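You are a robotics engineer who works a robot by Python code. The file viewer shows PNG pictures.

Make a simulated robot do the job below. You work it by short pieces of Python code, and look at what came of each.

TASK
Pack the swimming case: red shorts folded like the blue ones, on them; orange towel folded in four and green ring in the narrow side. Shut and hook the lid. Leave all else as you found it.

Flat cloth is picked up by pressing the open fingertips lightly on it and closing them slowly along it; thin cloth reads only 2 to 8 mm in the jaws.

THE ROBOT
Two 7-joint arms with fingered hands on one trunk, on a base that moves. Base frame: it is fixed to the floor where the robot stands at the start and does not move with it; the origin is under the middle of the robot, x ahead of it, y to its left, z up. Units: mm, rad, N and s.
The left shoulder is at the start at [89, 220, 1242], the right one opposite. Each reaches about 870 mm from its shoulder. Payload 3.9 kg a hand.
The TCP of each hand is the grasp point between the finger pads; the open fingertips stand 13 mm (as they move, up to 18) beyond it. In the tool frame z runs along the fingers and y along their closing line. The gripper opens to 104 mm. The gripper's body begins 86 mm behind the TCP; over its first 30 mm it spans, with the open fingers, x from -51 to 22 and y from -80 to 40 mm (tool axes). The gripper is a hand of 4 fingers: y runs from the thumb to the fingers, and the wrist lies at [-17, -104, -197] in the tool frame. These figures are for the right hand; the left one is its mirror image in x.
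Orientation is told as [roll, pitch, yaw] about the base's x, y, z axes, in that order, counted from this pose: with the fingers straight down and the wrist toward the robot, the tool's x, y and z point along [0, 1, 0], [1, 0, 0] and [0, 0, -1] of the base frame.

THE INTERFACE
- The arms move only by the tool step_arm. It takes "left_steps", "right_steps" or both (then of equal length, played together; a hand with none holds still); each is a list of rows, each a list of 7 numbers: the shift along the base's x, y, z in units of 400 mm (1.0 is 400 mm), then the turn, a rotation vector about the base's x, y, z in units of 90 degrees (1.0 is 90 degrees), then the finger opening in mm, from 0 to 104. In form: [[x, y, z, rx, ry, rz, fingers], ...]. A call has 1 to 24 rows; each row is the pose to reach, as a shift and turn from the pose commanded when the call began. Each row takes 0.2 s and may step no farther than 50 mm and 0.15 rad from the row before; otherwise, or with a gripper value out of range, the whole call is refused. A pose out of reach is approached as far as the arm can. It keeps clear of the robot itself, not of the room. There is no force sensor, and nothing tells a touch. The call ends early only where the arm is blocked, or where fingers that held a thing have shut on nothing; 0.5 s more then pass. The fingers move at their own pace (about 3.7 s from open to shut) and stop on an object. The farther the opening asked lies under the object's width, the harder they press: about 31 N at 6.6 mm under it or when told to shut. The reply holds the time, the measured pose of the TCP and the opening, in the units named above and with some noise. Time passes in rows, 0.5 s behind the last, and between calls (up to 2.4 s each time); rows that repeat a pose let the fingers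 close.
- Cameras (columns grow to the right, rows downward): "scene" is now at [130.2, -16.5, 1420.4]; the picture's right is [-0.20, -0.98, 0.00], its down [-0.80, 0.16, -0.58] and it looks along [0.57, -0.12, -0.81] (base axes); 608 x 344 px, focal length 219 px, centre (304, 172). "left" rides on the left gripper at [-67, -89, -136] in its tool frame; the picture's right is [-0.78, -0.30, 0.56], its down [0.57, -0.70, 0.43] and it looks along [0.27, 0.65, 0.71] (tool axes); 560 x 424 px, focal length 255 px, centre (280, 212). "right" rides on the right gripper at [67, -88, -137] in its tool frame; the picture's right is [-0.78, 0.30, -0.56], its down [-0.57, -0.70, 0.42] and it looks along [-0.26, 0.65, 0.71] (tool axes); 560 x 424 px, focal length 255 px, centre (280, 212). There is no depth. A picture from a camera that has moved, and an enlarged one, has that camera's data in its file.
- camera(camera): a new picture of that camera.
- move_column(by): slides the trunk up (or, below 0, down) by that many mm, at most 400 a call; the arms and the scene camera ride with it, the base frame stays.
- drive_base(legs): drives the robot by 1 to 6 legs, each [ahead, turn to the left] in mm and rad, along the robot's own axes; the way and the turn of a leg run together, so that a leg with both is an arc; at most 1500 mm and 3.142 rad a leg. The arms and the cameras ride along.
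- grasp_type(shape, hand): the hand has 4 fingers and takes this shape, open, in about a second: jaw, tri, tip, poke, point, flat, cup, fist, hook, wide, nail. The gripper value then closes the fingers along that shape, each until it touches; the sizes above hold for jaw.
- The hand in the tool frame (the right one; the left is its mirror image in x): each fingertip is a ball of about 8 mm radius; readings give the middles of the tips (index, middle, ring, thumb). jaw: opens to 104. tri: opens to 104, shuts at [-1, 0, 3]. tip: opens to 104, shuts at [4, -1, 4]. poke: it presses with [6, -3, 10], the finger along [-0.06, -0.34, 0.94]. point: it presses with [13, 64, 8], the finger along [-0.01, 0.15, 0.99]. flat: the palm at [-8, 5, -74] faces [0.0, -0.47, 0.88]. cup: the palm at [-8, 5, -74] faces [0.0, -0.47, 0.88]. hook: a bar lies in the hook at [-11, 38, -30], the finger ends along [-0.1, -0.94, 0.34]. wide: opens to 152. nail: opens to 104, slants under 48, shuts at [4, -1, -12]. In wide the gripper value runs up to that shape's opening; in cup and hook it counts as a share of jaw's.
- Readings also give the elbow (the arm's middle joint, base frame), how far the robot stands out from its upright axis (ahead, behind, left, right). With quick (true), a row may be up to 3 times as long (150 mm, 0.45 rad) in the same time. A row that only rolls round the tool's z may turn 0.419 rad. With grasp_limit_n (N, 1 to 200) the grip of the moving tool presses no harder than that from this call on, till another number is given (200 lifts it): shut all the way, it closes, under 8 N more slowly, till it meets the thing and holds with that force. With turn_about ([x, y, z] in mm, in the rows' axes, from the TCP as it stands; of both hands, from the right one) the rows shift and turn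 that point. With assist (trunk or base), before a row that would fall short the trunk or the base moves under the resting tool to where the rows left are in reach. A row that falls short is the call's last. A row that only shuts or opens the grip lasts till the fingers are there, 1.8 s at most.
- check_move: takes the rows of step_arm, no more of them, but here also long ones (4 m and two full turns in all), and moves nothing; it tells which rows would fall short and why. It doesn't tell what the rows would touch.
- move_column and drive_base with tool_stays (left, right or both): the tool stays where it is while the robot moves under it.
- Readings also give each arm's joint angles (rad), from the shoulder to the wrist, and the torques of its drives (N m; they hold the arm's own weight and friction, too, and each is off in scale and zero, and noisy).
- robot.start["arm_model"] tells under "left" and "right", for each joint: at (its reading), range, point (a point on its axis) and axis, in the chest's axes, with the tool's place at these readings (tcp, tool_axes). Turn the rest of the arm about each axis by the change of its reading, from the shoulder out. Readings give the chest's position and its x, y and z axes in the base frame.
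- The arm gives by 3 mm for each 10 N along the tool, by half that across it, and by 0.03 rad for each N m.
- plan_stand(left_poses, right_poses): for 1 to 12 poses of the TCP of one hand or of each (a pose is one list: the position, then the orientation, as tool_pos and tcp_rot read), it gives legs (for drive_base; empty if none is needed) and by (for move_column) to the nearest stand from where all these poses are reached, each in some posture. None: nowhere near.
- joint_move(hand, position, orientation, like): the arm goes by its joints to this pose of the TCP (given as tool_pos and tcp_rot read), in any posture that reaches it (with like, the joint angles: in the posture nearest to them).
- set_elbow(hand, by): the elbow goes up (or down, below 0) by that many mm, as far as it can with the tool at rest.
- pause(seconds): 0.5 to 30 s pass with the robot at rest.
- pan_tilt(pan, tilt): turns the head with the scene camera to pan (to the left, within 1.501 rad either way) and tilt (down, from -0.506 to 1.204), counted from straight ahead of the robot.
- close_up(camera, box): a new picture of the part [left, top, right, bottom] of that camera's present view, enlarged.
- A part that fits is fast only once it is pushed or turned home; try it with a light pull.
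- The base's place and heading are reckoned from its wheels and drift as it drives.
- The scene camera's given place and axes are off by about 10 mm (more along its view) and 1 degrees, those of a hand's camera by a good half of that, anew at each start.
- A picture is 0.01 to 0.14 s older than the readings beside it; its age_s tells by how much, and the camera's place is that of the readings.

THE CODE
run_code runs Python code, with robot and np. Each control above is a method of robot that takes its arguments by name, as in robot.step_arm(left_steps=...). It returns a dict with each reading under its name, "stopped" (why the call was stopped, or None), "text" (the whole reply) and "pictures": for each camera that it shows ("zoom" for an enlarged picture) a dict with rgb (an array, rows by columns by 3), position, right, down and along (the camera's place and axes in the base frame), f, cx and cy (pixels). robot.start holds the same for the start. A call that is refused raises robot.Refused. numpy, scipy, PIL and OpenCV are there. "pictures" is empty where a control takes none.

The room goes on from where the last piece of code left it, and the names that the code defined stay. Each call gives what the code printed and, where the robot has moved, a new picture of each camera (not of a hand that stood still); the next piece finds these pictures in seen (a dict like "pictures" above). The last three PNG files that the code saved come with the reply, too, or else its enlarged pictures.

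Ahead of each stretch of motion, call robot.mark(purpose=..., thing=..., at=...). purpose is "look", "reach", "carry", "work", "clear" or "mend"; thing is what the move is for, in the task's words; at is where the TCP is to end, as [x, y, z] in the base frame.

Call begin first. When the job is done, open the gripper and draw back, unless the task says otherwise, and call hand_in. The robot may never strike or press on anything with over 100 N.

Request:
begin()

```text
The code runs in /workdir/runs/start0.
time_s: 0.0
left_tool_pos: [617.5, 59.3, 997.7]
left_tcp_rot: [0.0, 0.003, -0.005]
left_opening: 103.7
left_shape: jaw
left_fingertips: [[-12.2, 59.7, 3.0], [11.4, 59.8, 3.8], [35.1, 59.7, 0.0], [0.8, -60.1, 1.3]]
left_joint angles: [1.133, 0.834, -0.962, 1.621, -2.29, 1.319, -2.168]
left_joint torques: [15.65, 4.65, 10.81, 2.8, 0.05, -0.27, -0.27]
left_elbow: [331.8, 369.0, 1188.0]
right_tool_pos: [422.9, -295.3, 950.9]
right_tcp_rot: [-0.002, 0.002, -0.011]
right_opening: 103.7
right_shape: jaw
right_fingertips: [[11.6, 59.2, 3.4], [-11.4, 59.8, 4.2], [-35.3, 59.7, 0.1], [0.0, -61.0, 1.7]]
right_joint angles: [-0.67, 1.752, 0.108, 2.51, 0.52, -0.792, 1.339]
right_joint torques: [5.29, 5.41, 6.46, 1.38, -0.89, 0.24, 0.05]
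right_elbow: [61.1, -508.9, 1279.1]
trunk travel left (down, up): [-683.0, 257.0]
robot x, y, heading: [-2.6, 3.8, -0.001]
stands out: [700.0, 240.0, 440.0, 580.0]
chest position: [0.4, -0.2, 1230.0]
chest axes: [[1.0, 0.0, -0.0002], [0.0, 1.0, 0.0001], [0.0002, -0.0001, 1.0]]
head pan, tilt: [-0.204, 0.948]
at 0 s; pictures: scene, right, left
```

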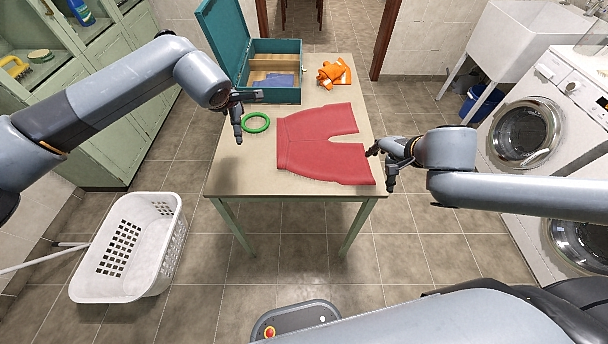

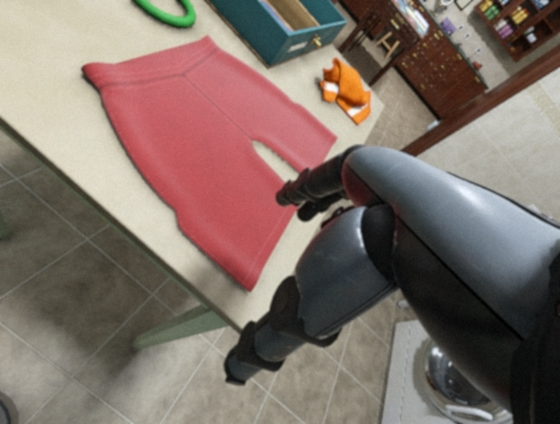

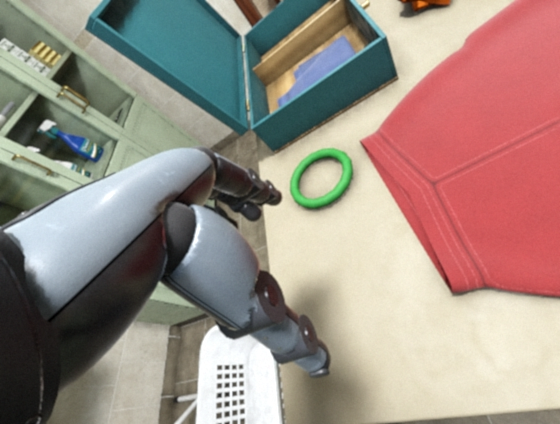

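```python
import json
s=robot.start
print(s.keys())
for k,v in s['pictures'].items():
    print(k,{a:(b if a!='rgb' else b.shape) for a,b in v.items()})
print(json.dumps(s['arm_model'],default=lambda o:o.tolist() if hasattr(o,'tolist') else str(o)))
print(s['text'])
r=robot.close_up(camera='scene',box=[180,0,400,124])
r2=robot.close_up(camera='scene',box=[190,80,410,204])
r3=robot.close_up(camera='left',box=[200,0,460,196])
```

```text
dict_keys(['stopped', 'text', 'time_s', 'left_tool_pos', 'left_tcp_rot', 'left_opening', 'left_shape', 'left_fingertips', 'left_joint angles', 'left_joint torques', 'left_elbow', 'right_tool_pos', 'right_tcp_rot', 'right_opening', 'right_shape', 'right_fingertips', 'right_joint angles', 'right_joint torques', 'right_elbow', 'trunk travel left (down, up)', 'robot x, y, heading', 'stands out', 'chest position', 'chest axes', 'head pan, tilt', 'pictures', 'arm_model'])
scene {'position': array([ 130.2,  -16.5, 1420.4]), 'right': array([-0.202 , -0.9794,  0.    ]), 'down': array([-0.7956,  0.1642, -0.5831]), 'along': array([ 0.5711, -0.1178, -0.8124]), 'f': 218.7, 'cx': 304.0, 'cy': 172.0, 'age_s': 0.017, 'rgb': (344, 608, 3)}
right {'position': array([ 335.2, -227. , 1087.9]), 'right': array([ 0.2881, -0.7789,  0.557 ]), 'down': array([-0.7078, -0.565 , -0.424 ]), 'along': array([ 0.645 , -0.2721, -0.7142]), 'f': 255.2, 'cx': 280.0, 'cy': 212.0, 'age_s': 0.029, 'rgb': (424, 560, 3)}
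left {'position': array([ 529.,   -7., 1133.]), 'right': array([-0.3002, -0.7741, -0.5575]), 'down': array([-0.6991,  0.5761, -0.4236]), 'along': array([ 0.649 ,  0.2625, -0.7141]), 'f': 255.2, 'cx': 280.0, 'cy': 212.0, 'age_s': 0.018, 'rgb': (424, 560, 3)}
{"left": {"at": [1.1322, 0.83479, -0.96168, 1.62159, -2.28987, 1.31877, -2.16683], "range": [[-1.15192, 2.96706], [-0.40143, 2.56563], [-2.56563, 2.56563], [0.03491, 2.51327], [-2.86234, 2.86234], [-2.00713, 2.00713], [-3.00197, 3.00197]], "point": [[69.8, 153.6, 0.1], [88.4, 219.7, 11.4], [156.0, 271.3, -5.9], [332.2, 368.6, -42.5], [419.7, 297.4, -34.4], [513.4, 76.7, -35.6], [546.4, 76.6, -79.6]], "axis": [[0.0, -0.9554, -0.2954], [0.4245, -0.2675, 0.865], [-0.779, -0.5949, 0.1984], [-0.0841, -0.2143, -0.9731], [-0.5811, 0.8039, -0.1268], [0.6645, 0.5586, 0.4964], [-0.5999, 0.0028, 0.8]], "slides": [false, false, false, false, false, false, false], "tcp": [617.3, 59.4, -232.4], "tool_axes": [[0.0044, 1.0, -0.0002], [1.0, -0.0044, -0.0023], [-0.0023, -0.0002, -1.0]]}, "right": {"at": [-0.67021, 1.75196, 0.10838, 2.50926, 0.52098, -0.7929, 1.33937], "range": [[-1.15192, 2.96706], [-0.40143, 2.56563], [-2.56563, 2.56563], [0.03491, 2.51327], [-2.86234, 2.86234], [-2.00713, 2.00713], [-3.00197, 3.00197]], "point": [[69.8, -153.4, 0.1], [57.0, -221.6, 4.3], [50.7, -306.3, 22.1], [61.0, -508.9, 48.5], [141.0, -455.3, -10.7], [318.4, -310.7, -82.2], [351.4, -311.1, -126.2]], "axis": [[0.0, -0.9553, 0.2956], [-0.7838, 0.1836, 0.5933], [-0.0736, -0.976, 0.2048], [0.5283, 0.136, 0.8381], [0.5593, 0.6869, -0.464], [0.7761, -0.2373, 0.5842], [0.6, -0.0074, -0.8]], "slides": [false, false, false, false, false, false, false], "tcp": [422.6, -295.3, -279.0], "tool_axes": [[0.0109, 0.9999, -0.001], [0.9999, -0.0109, -0.0023], [-0.0023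, -0.001, -1.0]]}}
time_s: 0.0
left_tool_pos: [617.5, 59.3, 997.7]
left_tcp_rot: [0.0, 0.003, -0.005]
left_opening: 103.7
left_shape: jaw
left_fingertips: [[-12.2, 59.7, 3.0], [11.4, 59.8, 3.8], [35.1, 59.7, 0.0], [0.8, -60.1, 1.3]]
left_joint angles: [1.133, 0.834, -0.962, 1.621, -2.29, 1.319, -2.168]
left_joint torques: [15.65, 4.65, 10.81, 2.8, 0.05, -0.27, -0.27]
left_elbow: [331.8, 369.0, 1188.0]
right_tool_pos: [422.9, -295.3, 950.9]
right_tcp_rot: [-0.002, 0.002, -0.011]
right_opening: 103.7
right_shape: jaw
right_fingertips: [[11.6, 59.2, 3.4], [-11.4, 59.8, 4.2], [-35.3, 59.7, 0.1], [0.0, -61.0, 1.7]]
right_joint angles: [-0.67, 1.752, 0.108, 2.51, 0.52, -0.792, 1.339]
right_joint torques: [5.29, 5.41, 6.46, 1.38, -0.89, 0.24, 0.05]
right_elbow: [61.1, -508.9, 1279.1]
trunk travel left (down, up): [-683.0, 257.0]
robot x, y, heading: [-2.6, 3.8, -0.001]
stands out: [700.0, 240.0, 440.0, 580.0]
chest position: [0.4, -0.2, 1230.0]
chest axes: [[1.0, 0.0, -0.0002], [0.0, 1.0, 0.0001], [0.0002, -0.0001, 1.0]]
head pan, tilt: [-0.204, 0.948]
at 0 s; pictures: 002_zoom.png, 003_zoom.png, 004_zoom.png
```

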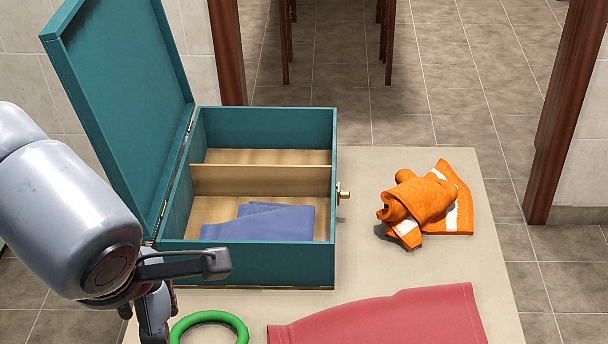

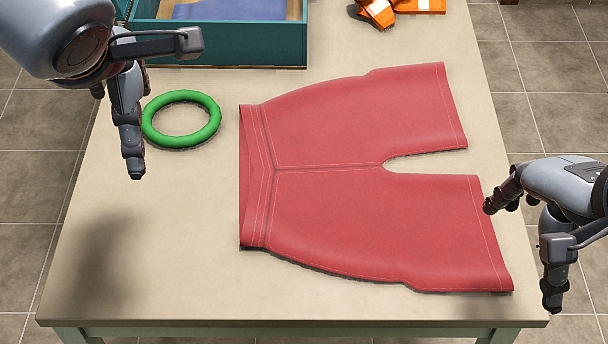

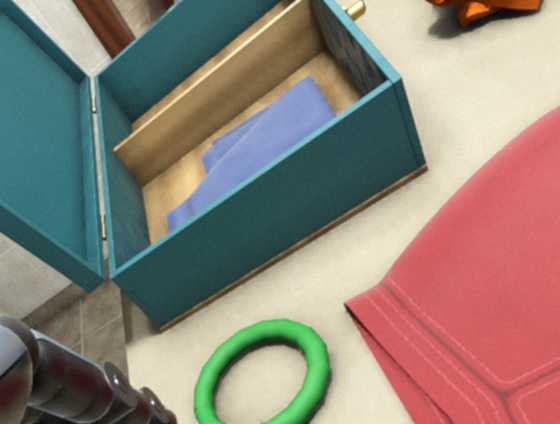

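```python
from PIL import Image, ImageDraw
import cv2
P0=robot.start['pictures']
def ray(p,u,v):
    d=p['along']+p['right']*(u-p['cx'])/p['f']+p['down']*(v-p['cy'])/p['f']
    return np.array(p['position'],float), d/np.linalg.norm(d)
def onz(p,u,v,z):
    o,d=ray(p,u,v); return o+d*(z-o[2])/d[2]
def tri(*obs):
    A=np.zeros((3,3));b=np.zeros(3);R=[]
    for p,u,v in obs:
        o,d=ray(p,u,v);M=np.eye(3)-np.outer(d,d);A+=M;b+=M@o;R.append((M,o))
    x=np.linalg.solve(A,b)
    return x.round(1),[round(float(np.linalg.norm(M@(x-o))),1) for M,o in R]
def proj(p,x):
    d=np.array(x,float)-p['position']
    z=d@p['along']
    return np.array([p['cx']+p['f']*(d@p['right'])/z,p['cy']+p['f']*(d@p['down'])/z])
def zoom(cam,box):
    r=robot.close_up(camera=cam,box=box); return r['pictures']['zoom']
def save(p,name,scale=2,grid=0):
    a=p['rgb'] if isinstance(p,dict) else p
    im=Image.fromarray(a).resize((int(a.shape[1]*scale),int(a.shape[0]*scale)),Image.LANCZOS)
    if grid:
        d=ImageDraw.Draw(im)
        for x in range(0,a.shape[1],grid):
            d.line([(x*scale,0),(x*scale,6)],fill='yellow');d.text((x*scale+2,6),str(x),fill='yellow')
        for y in range(0,a.shape[0],grid):
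            d.line([(0,y*scale),(6,y*scale)],fill='yellow');d.text((8,y*scale),str(y),fill='yellow')
    im.save(name)
Z1=r['pictures']['zoom'];Z2=r2['pictures']['zoom'];Z3=r3['pictures']['zoom']
Za=zoom('scene',[225,45,325,102]);save(Za,'a.png')
Zb=zoom('scene',[290,45,380,96]);save(Zb,'b.png')
Zc=zoom('right',[250,10,400,124]);save(Zc,'c.png')
for z in (Za,Zb,Zc): print({a:(b if a!='rgb' else b.shape) for a,b in z.items()})
```

```text
{'position': array([ 130.2,  -16.5, 1420.4]), 'right': array([-0.202 , -0.9794,  0.    ]), 'down': array([-0.7956,  0.1642, -0.5831]), 'along': array([ 0.5711, -0.1178, -0.8124]), 'f': 1319.8, 'cx': 479.0, 'cy': 766.5, 'age_s': 0.017, 'rgb': (344, 608, 3)}
{'position': array([ 130.2,  -16.5, 1420.4]), 'right': array([-0.202 , -0.9794,  0.    ]), 'down': array([-0.7956,  0.1642, -0.5831]), 'along': array([ 0.5711, -0.1178, -0.8124]), 'f': 1475.0, 'cx': 94.9, 'cy': 856.6, 'age_s': 0.017, 'rgb': (344, 608, 3)}
{'position': array([ 335.2, -227. , 1087.9]), 'right': array([ 0.2881, -0.7789,  0.557 ]), 'down': array([-0.7078, -0.565 , -0.424 ]), 'along': array([ 0.645 , -0.2721, -0.7142]), 'f': 949.2, 'cx': 112.6, 'cy': 751.3, 'age_s': 0.029, 'rgb': (424, 560, 3)}
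at 0 s; pictures: a.png, b.png, c.png
```

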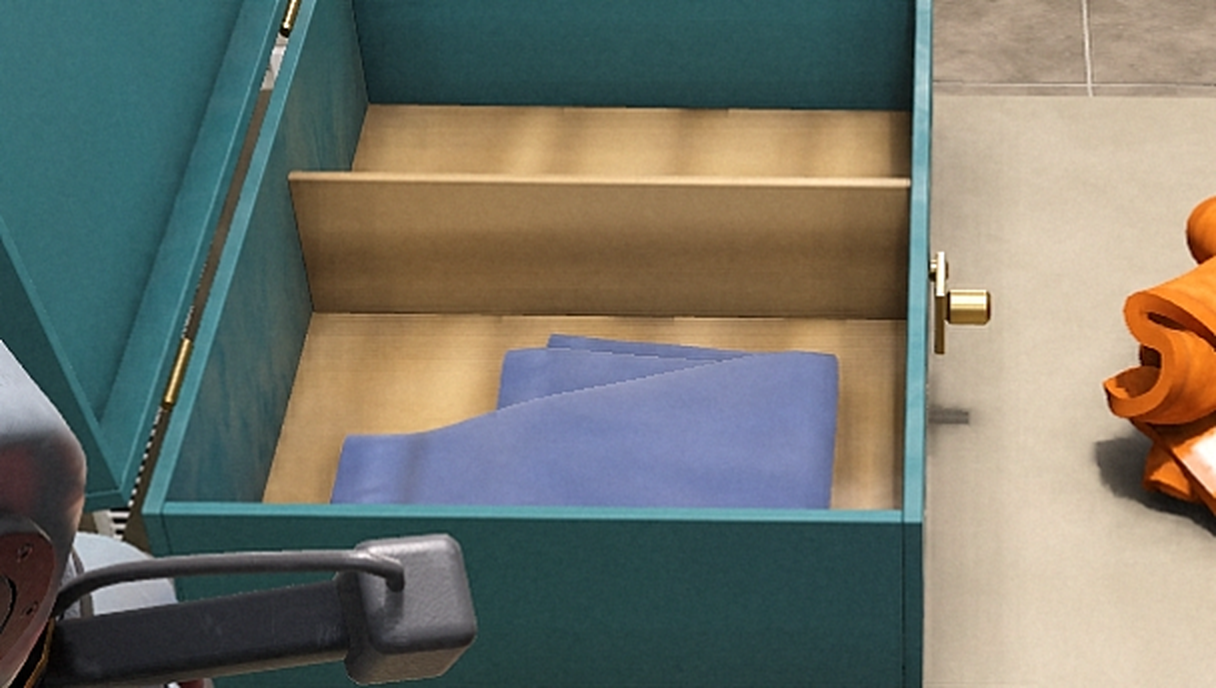

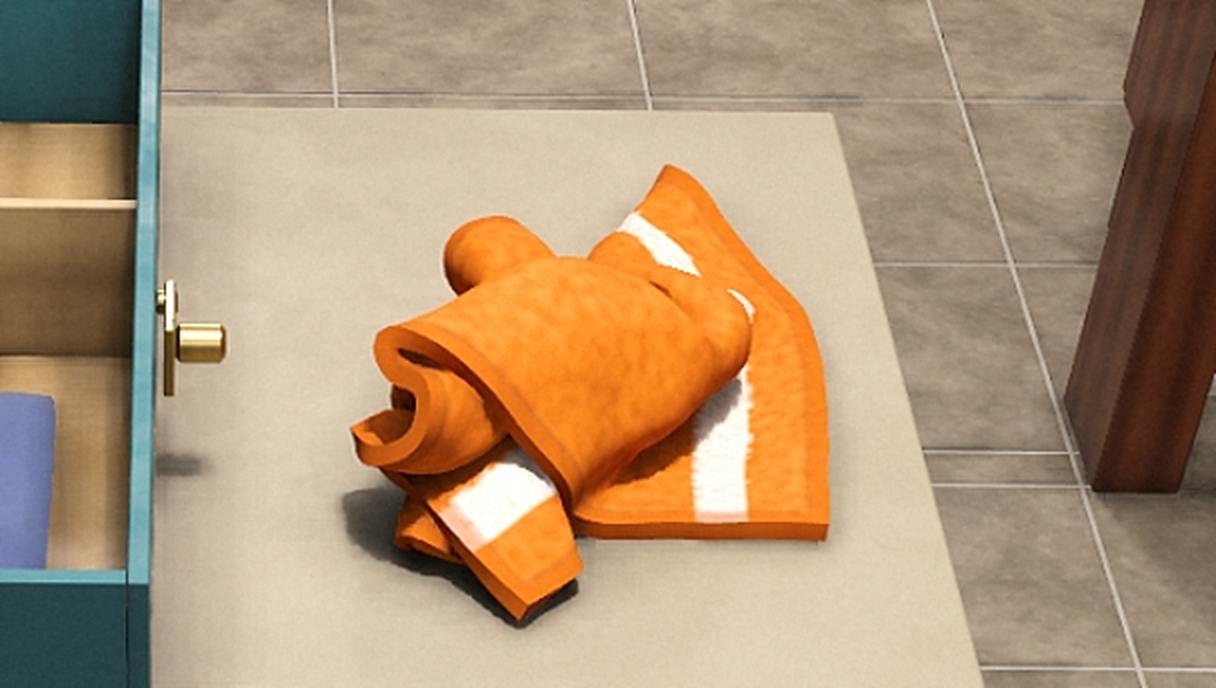

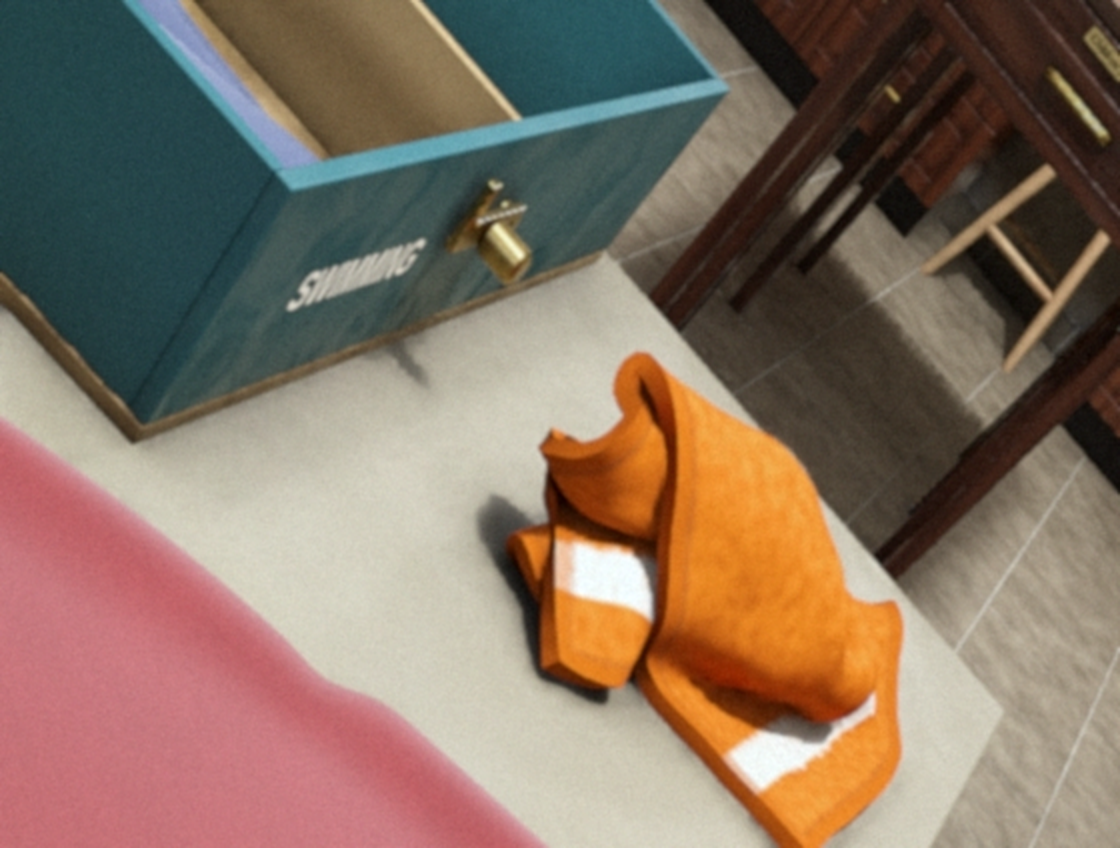

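```python
S,Rr,L=P0['scene'],P0['right'],P0['left']
print('case NR bottom',tri((Z1,334,290),(Z3,427,168),(Zc,68,220)))
print('case NR top',tri((Za,461,260),(Z3,401,77),(Zc,146,93)))
print('case FR top',tri((Z1,337,107),(Zc,363,43)))
print('case NL top',tri((Za,72,256),(Z3,110,277)))
print('table FR',tri((Zb,416,56.5),(Zc,501,356)))
print('waist far',tri((Z2,239,105),(Z3,345,304),(Rr,208,36)))
print('waist near',tri((Z2,240,248),(L,453,293),(Rr,83,68)))
print('hem near',tri((Z2,514,291),(Rr,250,290)))
print('hem far',tri((Z2,444,62),(Rr,337,136)))
print('crotch',tri((Z2,382,163),(Rr,253,142)))
print('yoke',tri((Z2,277,168),(Rr,184,75),(L,435,183)))
print('knob',tri((Zb,112,172),(Zc,258,133)))
print('towel corner',tri((Zb,333,83),(Zc,448,302)))
print('towel corner2',tri((Zb,260,309),(Zc,273,334)))
print('towel top',tri((Zb,193,164),(Zc,320,177)))
print('divider L',tri((Za,145,88),(Z3,114,150)))
print('blue c',tri((Za,418,178),(Z3,311,77)))
print('blue c2',tri((Za,173,218),(Z3,168,215)))
save(zoom('scene',[195,130,295,205]),'a.png')
save(zoom('scene',[290,95,400,205]),'b.png')
save(zoom('left',[330,100,560,320]),'c.png')
```

```text
case NR bottom (array([ 918.6, -176.5,  804. ]), [11.7, 7.1, 5.0])
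case NR top (array([ 918.6, -176.5,  885.5]), [10.8, 7.4, 3.8])
case FR top (array([1409.1, -271.9,  870. ]), [3.9, 3.9])
case NL top (array([1258.8,  125.5,  719.7]), [3.6, 3.6])
table FR (array([1366.7, -566.1,  783. ]), [8.0, 8.0])
waist far (array([851.8, -59. , 805.9]), [11.8, 8.9, 3.3])
waist near (array([590.4, -22.7, 806.3]), [7.8, 5.8, 2.6])
hem near (array([ 470.8, -342.8,  783.1]), [4.2, 4.2])
hem far (array([ 913. , -398.7,  795.2]), [3.2, 3.2])
crotch (array([ 740.1, -244.9,  760.1]), [1.0, 1.0])
yoke (array([710.5, -91.3, 806.5]), [9.9, 4.5, 6.0])
knob (array([1142.1, -240.7,  838.3]), [3.4, 3.4])
towel corner (array([1308.5, -470.9,  799.3]), [8.7, 8.7])
towel corner2 (array([1042.1, -332.2,  779.7]), [5.1, 5.1])
towel top (array([1107.4, -292.3,  857.4]), [3.6, 3.6])
divider L (array([1311.2,   22.9,  830.2]), [13.2, 13.2])
blue c (array([1038.6, -161.9,  872.6]), [10.1, 10.1])
blue c2 (array([1118.2,   14.4,  818.8]), [13.7, 13.7])
at 0 s; pictures: a.png, b.png, c.png
```

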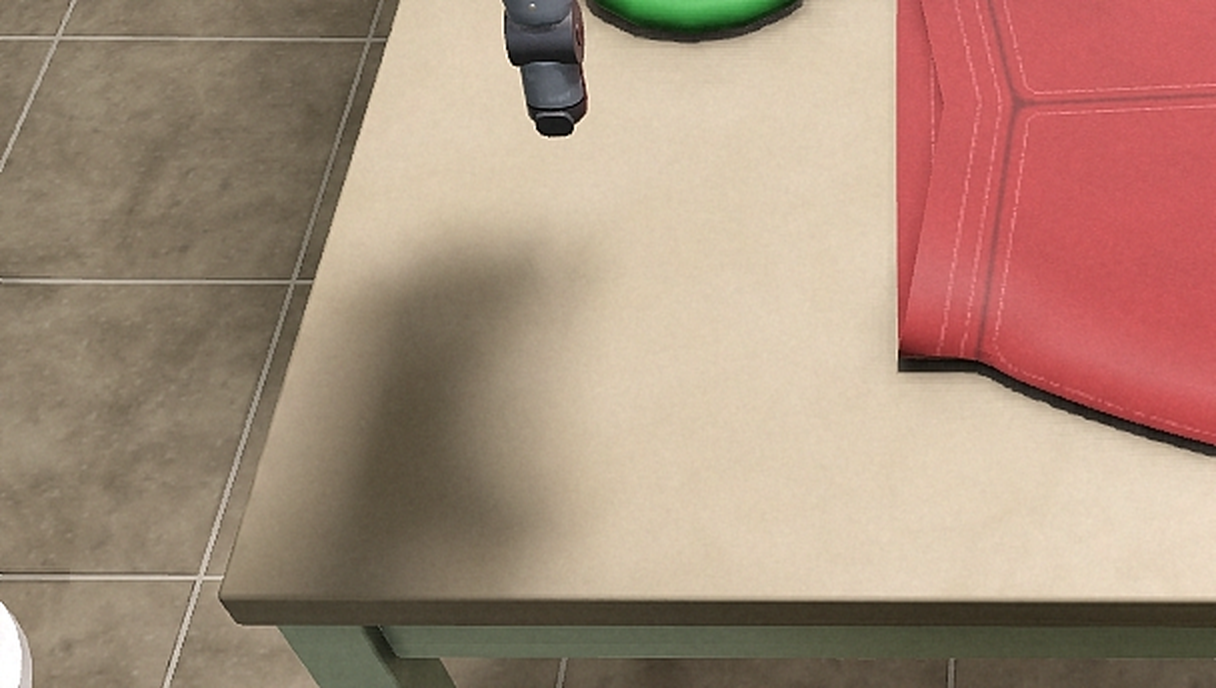

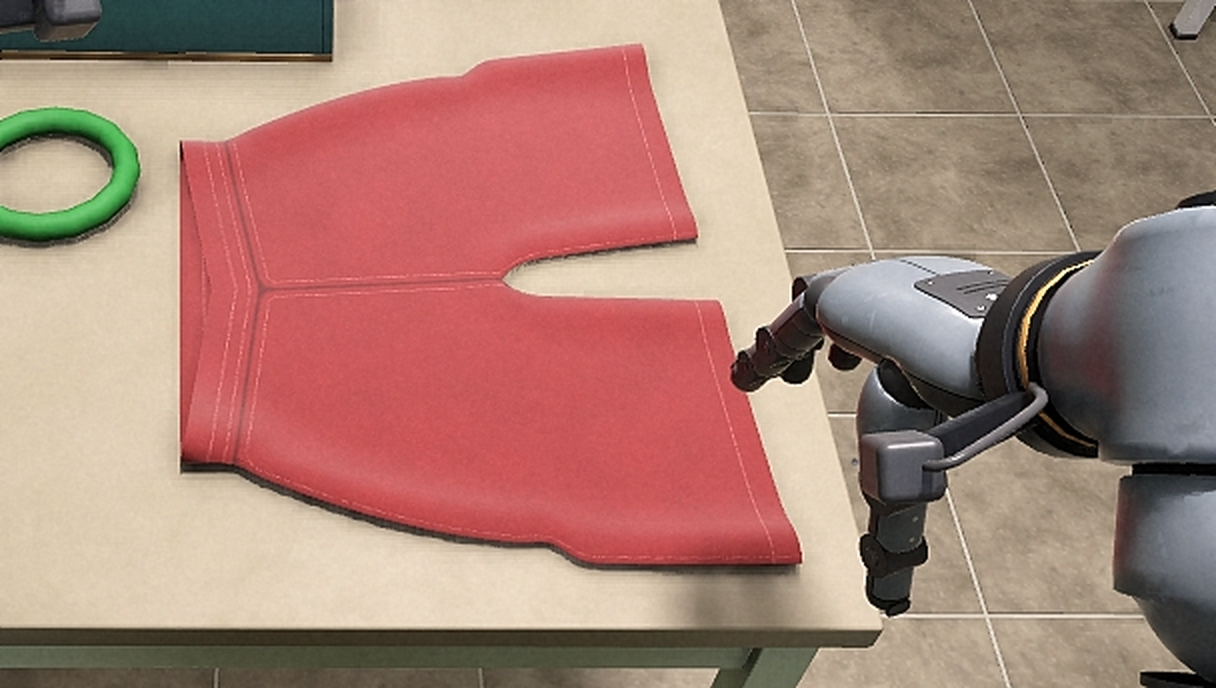

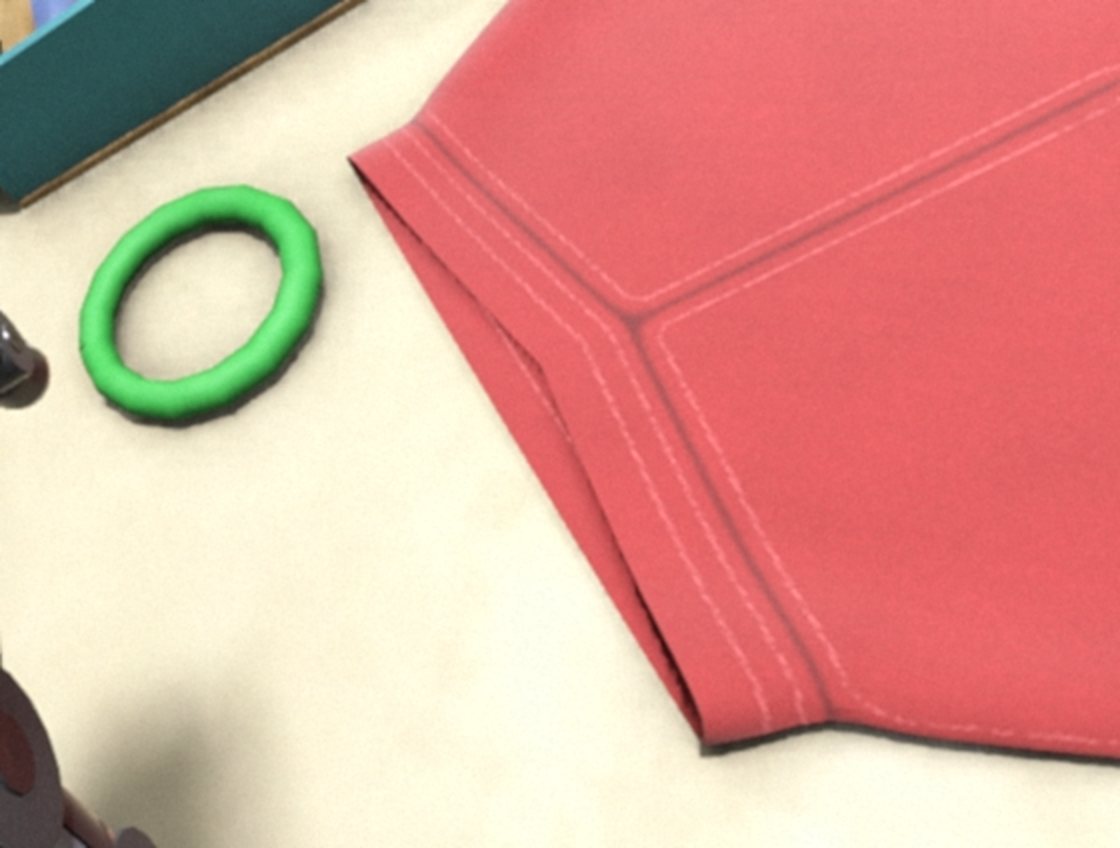

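```python
def ortho(p,z,x0,x1,y0,y1,res=1.0,grid=100,frame=None):
    # picture: up = +x, left = +y
    xs=np.arange(x1,x0,-res);ys=np.arange(y1,y0,-res)
    X,Y=np.meshgrid(xs,ys,indexing='ij')
    W=np.stack([X,Y,np.full_like(X,z)],-1)
    if frame is not None: W=frame(W)
    D=W-p['position'];zz=D@p['along']
    U=p['cx']+p['f']*(D@p['right'])/zz;V=p['cy']+p['f']*(D@p['down'])/zz
    U[zz<=0]=-10
    im=cv2.remap(p['rgb'],(U-0.5).astype(np.float32),(V-0.5).astype(np.float32),cv2.INTER_CUBIC)
    im=Image.fromarray(im);d=ImageDraw.Draw(im,'RGBA')
    if grid:
        for x in np.arange(np.ceil(x0/grid)*grid,x1,grid):
            d.line([(0,(x1-x)/res),(im.width,(x1-x)/res)],fill=(255,255,0,70));d.text((2,(x1-x)/res),str(int(x)),fill=(255,255,0,255),stroke_width=1,stroke_fill='black')
        for y in np.arange(np.ceil(y0/grid)*grid,y1,grid):
            d.line([((y1-y)/res,0),((y1-y)/res,im.height)],fill=(255,255,0,70));d.text(((y1-y)/res+2,2),str(int(y)),fill=(255,255,0,255),stroke_width=1,stroke_fill='black')
    return im
ortho(S,0,-300,2800,-2200,1400,res=3,grid=200).save('a.png')
ortho(zoom('scene',[180,30,400,210]),795,380,1480,-650,350,res=1,grid=100).save('b.png')
save(zoom('scene',[340,0,608,300]),'c.png')
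```

```text
at 0 s; pictures: a.png, b.png, c.png
```

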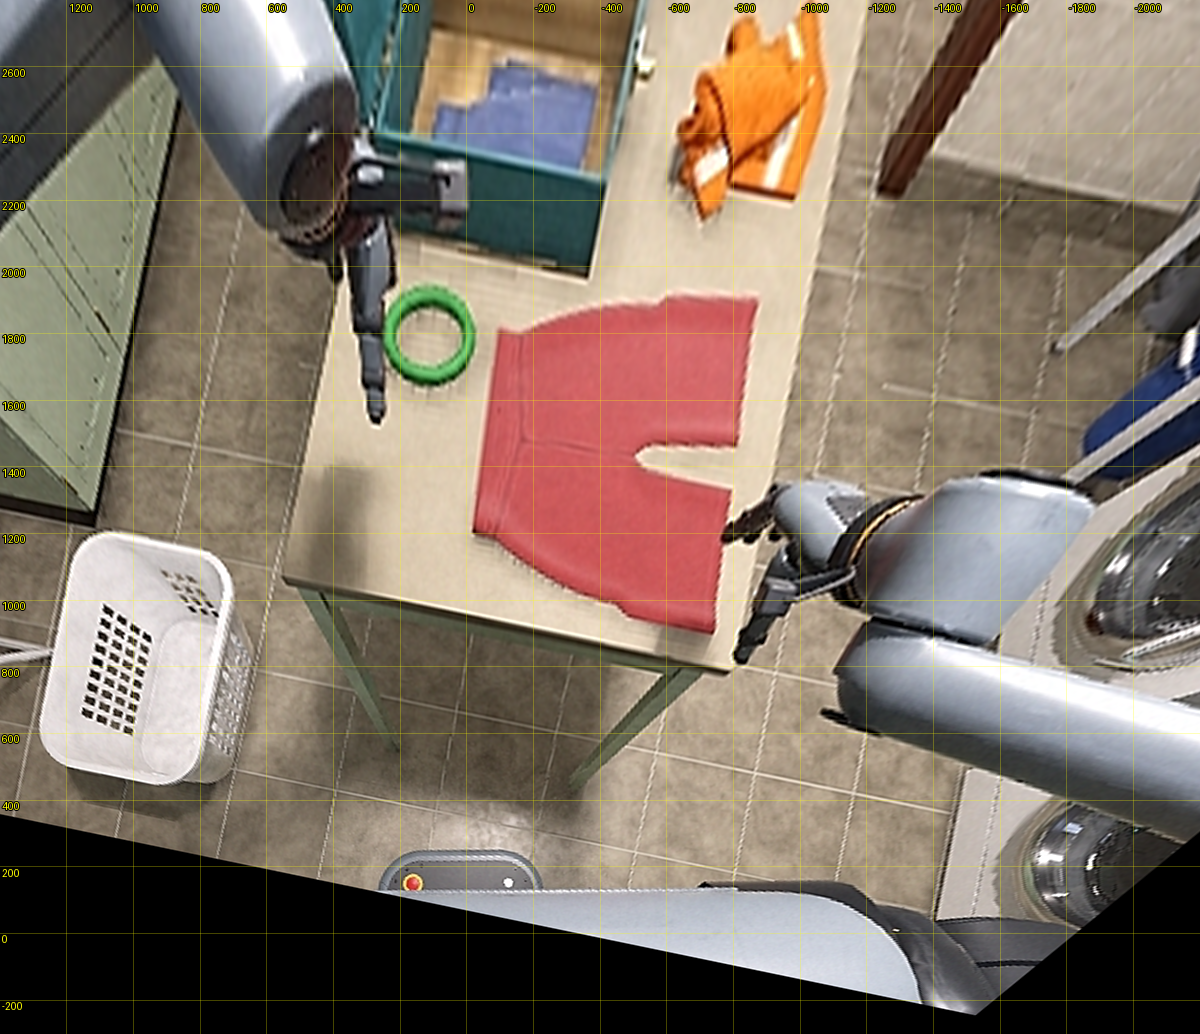

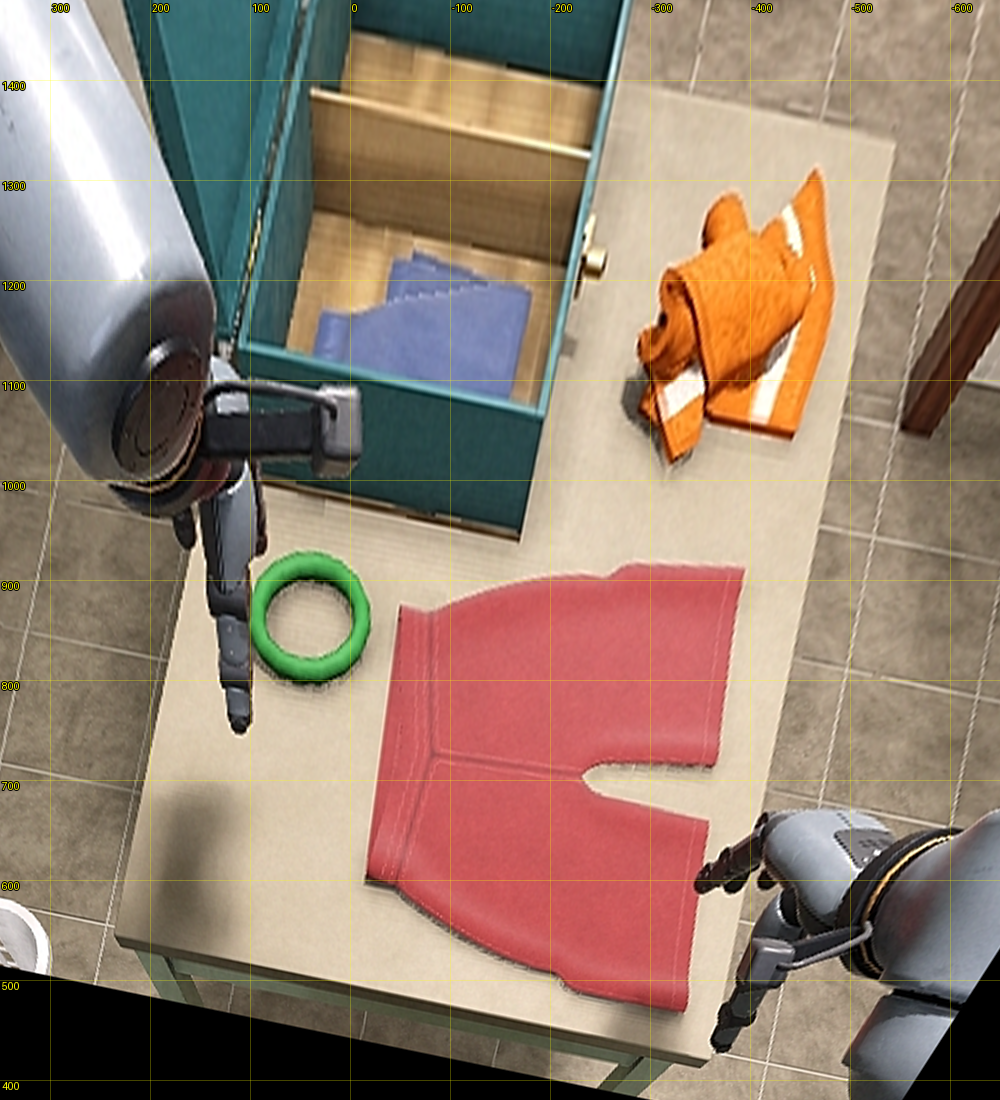

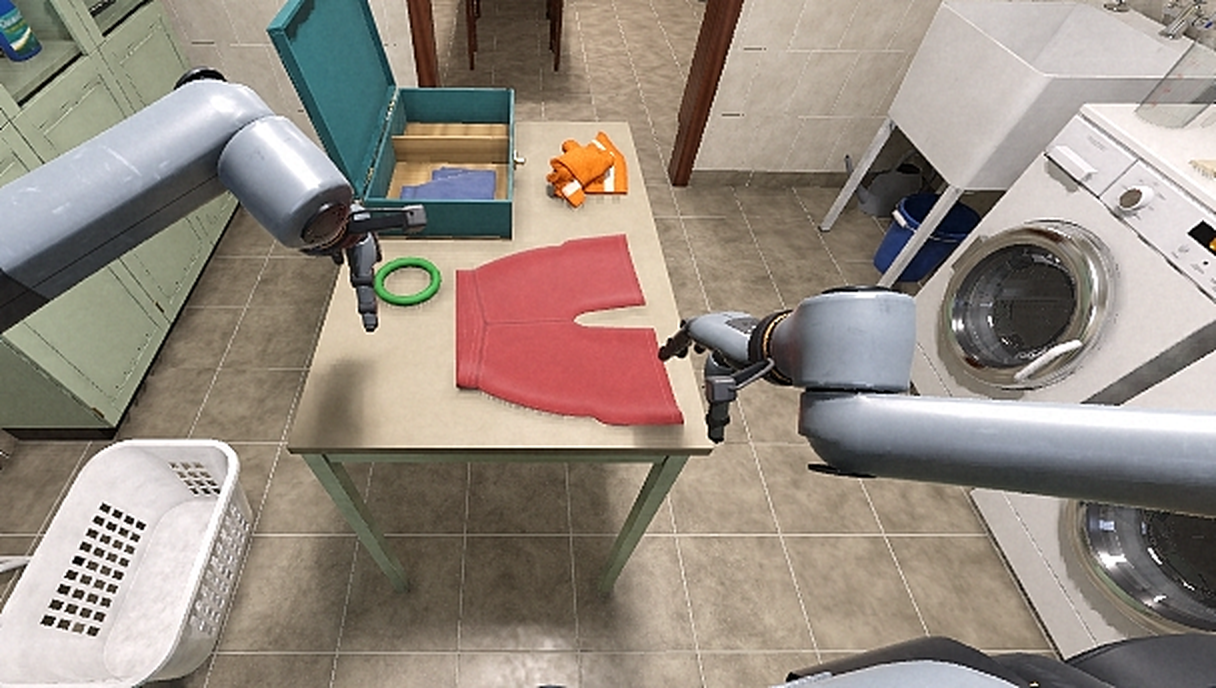

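```python
def zavg(cam,box,n=4):
    zs=[zoom(cam,box) for _ in range(n)]
    z=dict(zs[0]); z['rgb']=np.mean([q['rgb'].astype(float) for q in zs],0).round().astype(np.uint8); return z
def stretch(a,lo=1,hi=99):
    a=a.astype(float);l,h=np.percentile(a,[lo,hi]);return np.clip((a-l)/(h-l)*255,0,255).astype(np.uint8)
Zd=zavg('scene',[222,52,323,109])
c=Zd['rgb'][100:240,150:470]
save(stretch(c),'a.png',4)
Ze=zavg('left',[268,30,362,110])
save(stretch(Ze['rgb']),'b.png',2)
Zf=zavg('right',[220,0,313,70])
save(stretch(Zf['rgb']),'c.png',2)
```

```text
at 0 s; pictures: a.png, b.png, c.png
```

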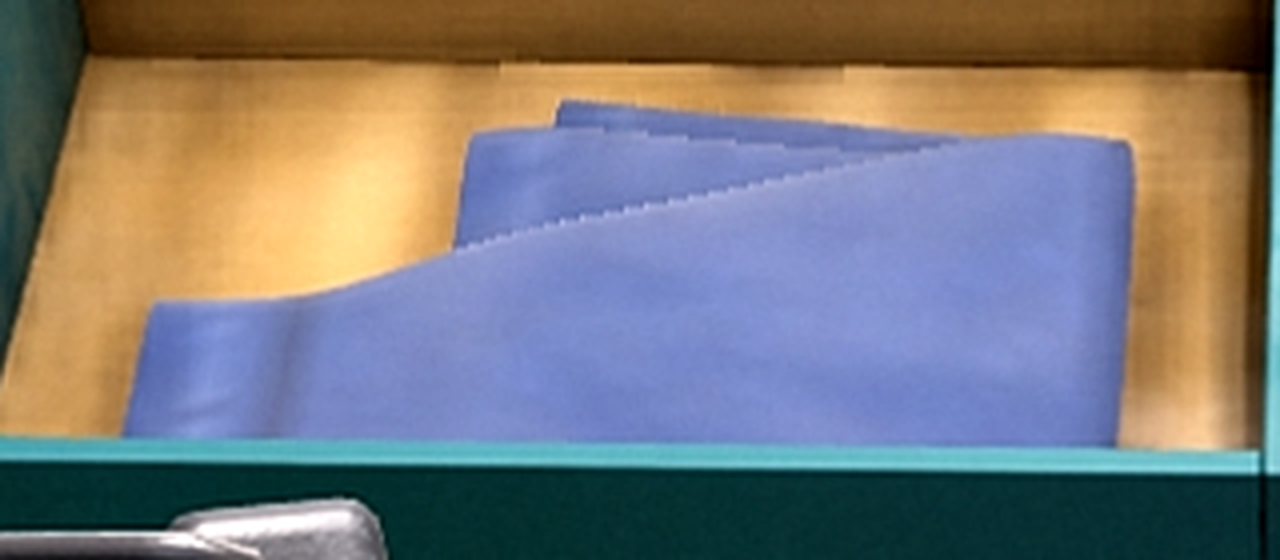

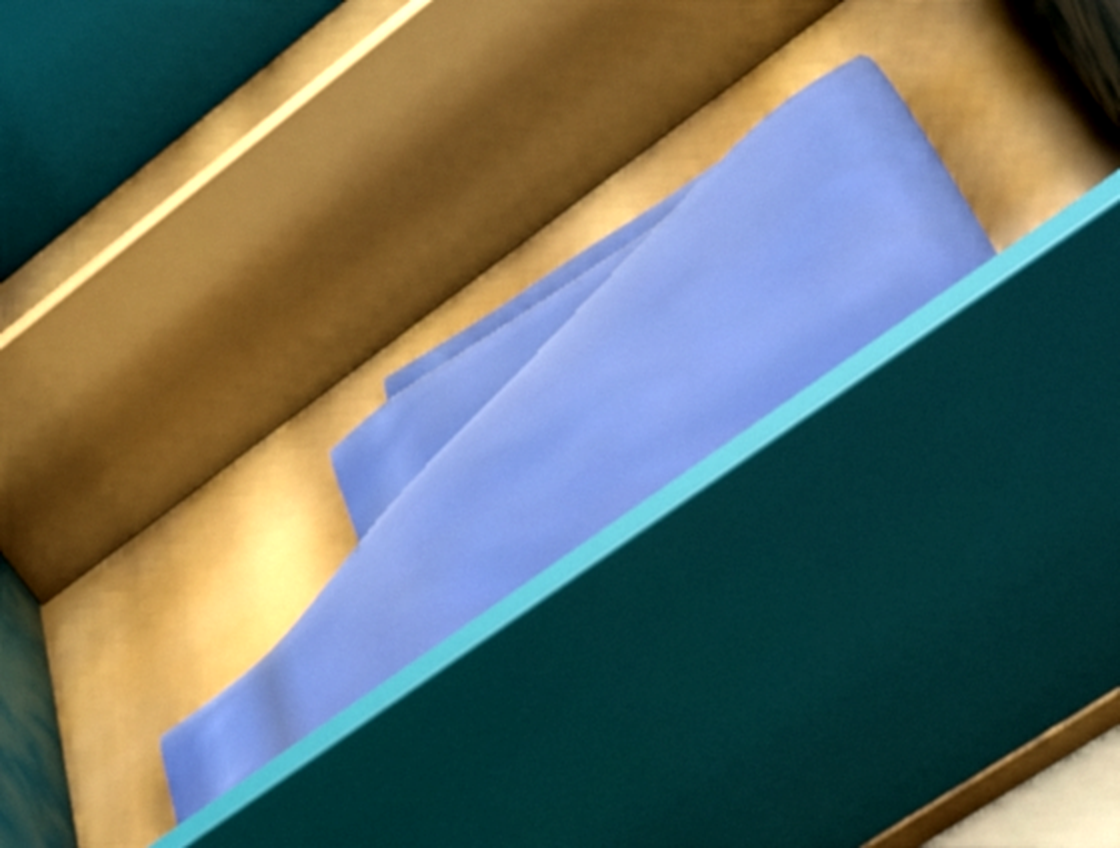

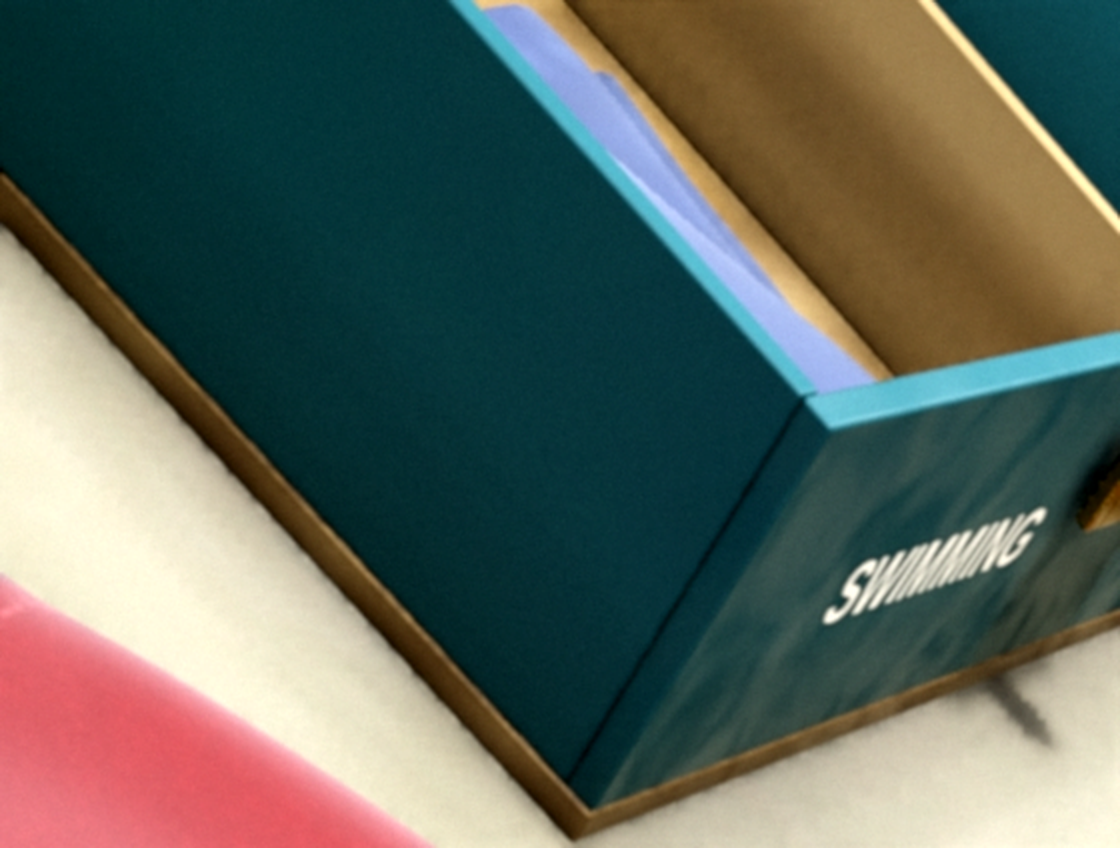

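```python
ZL=zoom('left',[330,100,560,320]);ZS=zoom('scene',[290,95,400,205]);ZS2=zoom('scene',[195,130,295,205])
ZR1=zavg('right',[70,10,290,177],2);save(ZR1,'a.png')
ZR2=zavg('right',[150,110,410,340],2);save(ZR2,'b.png')
ZR3=zavg('right',[100,300,280,424],2);save(ZR3,'c.png')
```

```text
at 0 s; pictures: a.png, b.png, c.png
```

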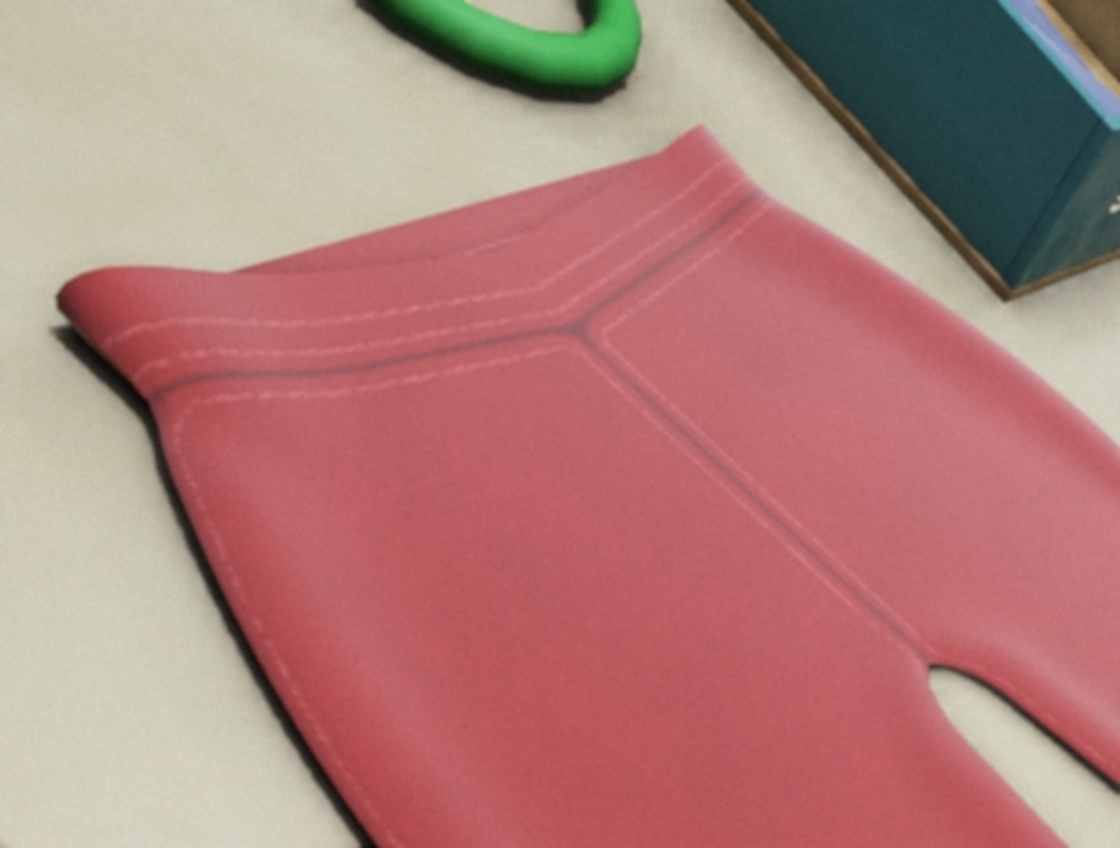

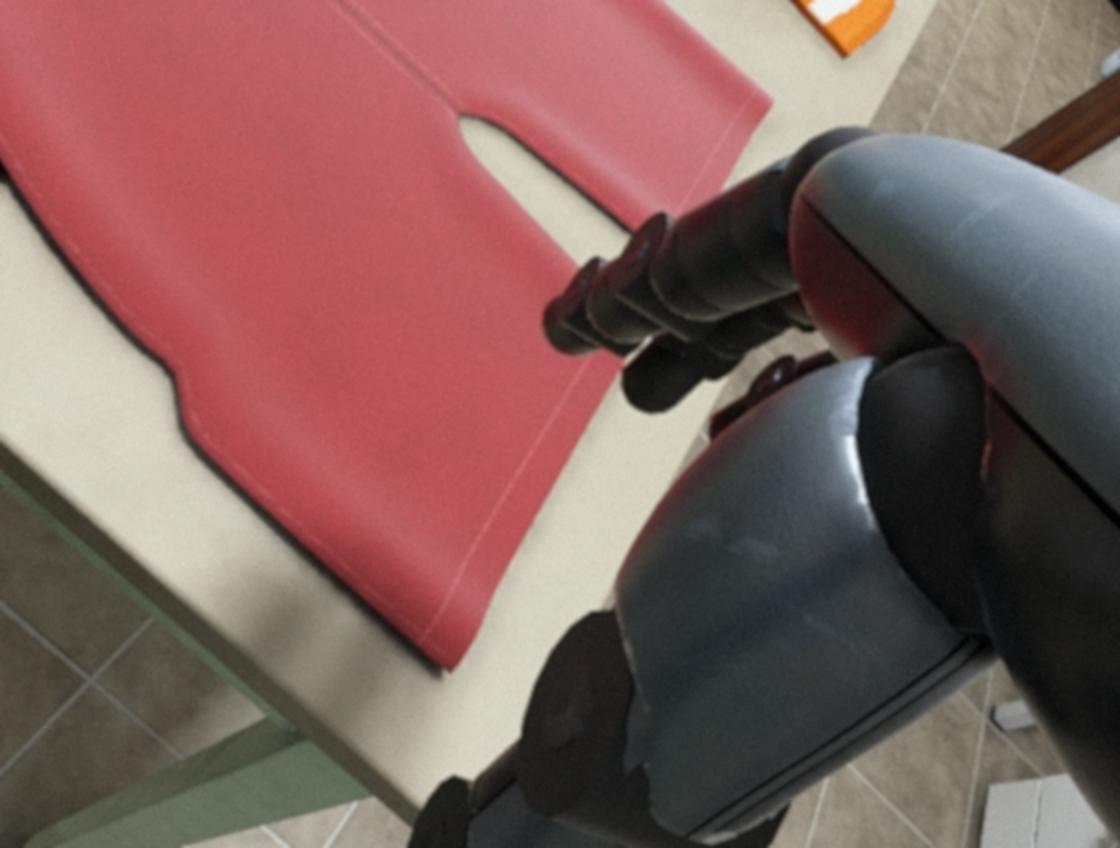

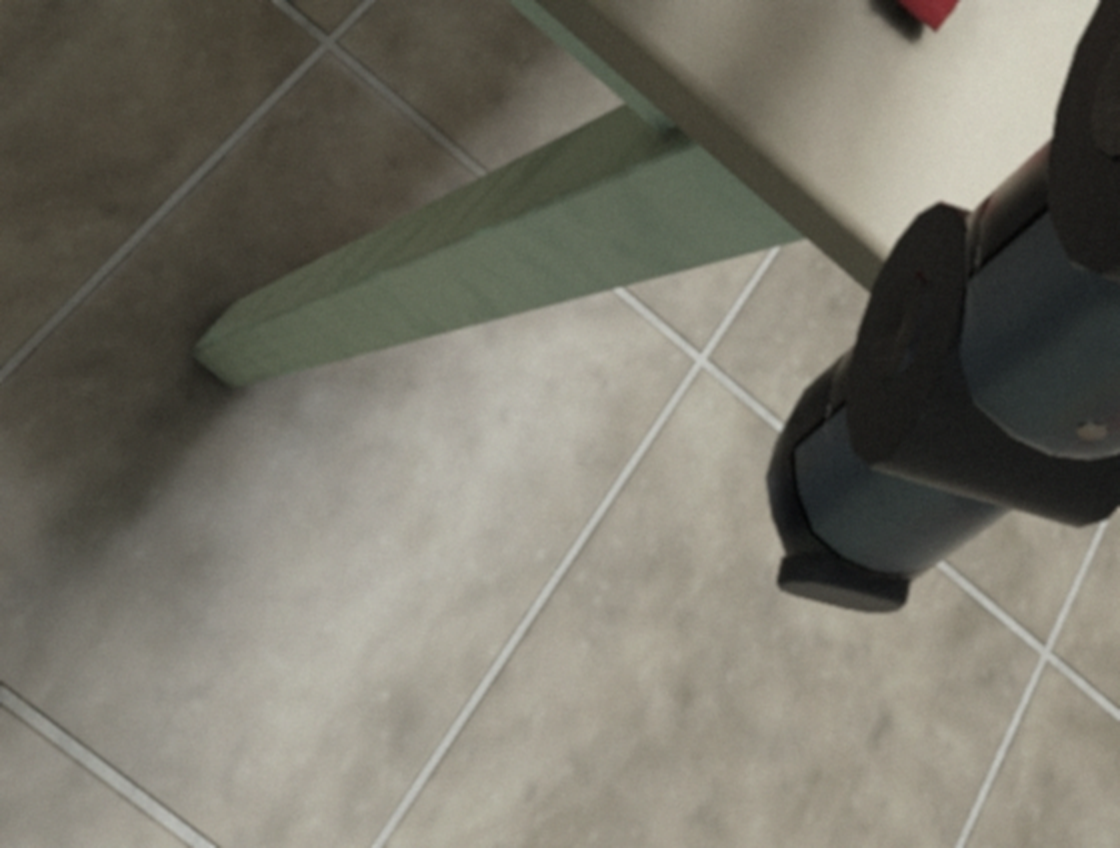

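```python
ZF=zavg('scene',[200,180,480,338],2);save(ZF,'a.png')
ZH=zavg('scene',[335,130,445,200],2)
def mark(p,pts,name,scale=2,r=5):
    im=Image.fromarray(p['rgb']).resize((int(p['rgb'].shape[1]*scale),int(p['rgb'].shape[0]*scale)),Image.LANCZOS);d=ImageDraw.Draw(im)
    for i,x in enumerate(pts):
        u,v=proj(p,x)*scale;d.ellipse([u-r,v-r,u+r,v+r],outline='cyan');d.text((u+r,v),str(i),fill='cyan')
    im.save(name)
from scipy.spatial.transform import Rotation as Rot
R0=np.array([[0,1,0],[1,0,0],[0,0,-1]],float).T
def Rm(rpy): return Rot.from_euler('xyz',rpy).as_matrix()@R0
def tips(st,h): return np.array(st[h+'_tool_pos'])+np.array(st[h+'_fingertips'])@Rm(st[h+'_tcp_rot']).T
mark(ZH,tips(s,'right'),'b.png')
ZH2=zavg('scene',[190,95,290,152],2);mark(ZH2,tips(s,'left'),'c.png')
```

```text
at 0 s; pictures: a.png, b.png, c.png
```

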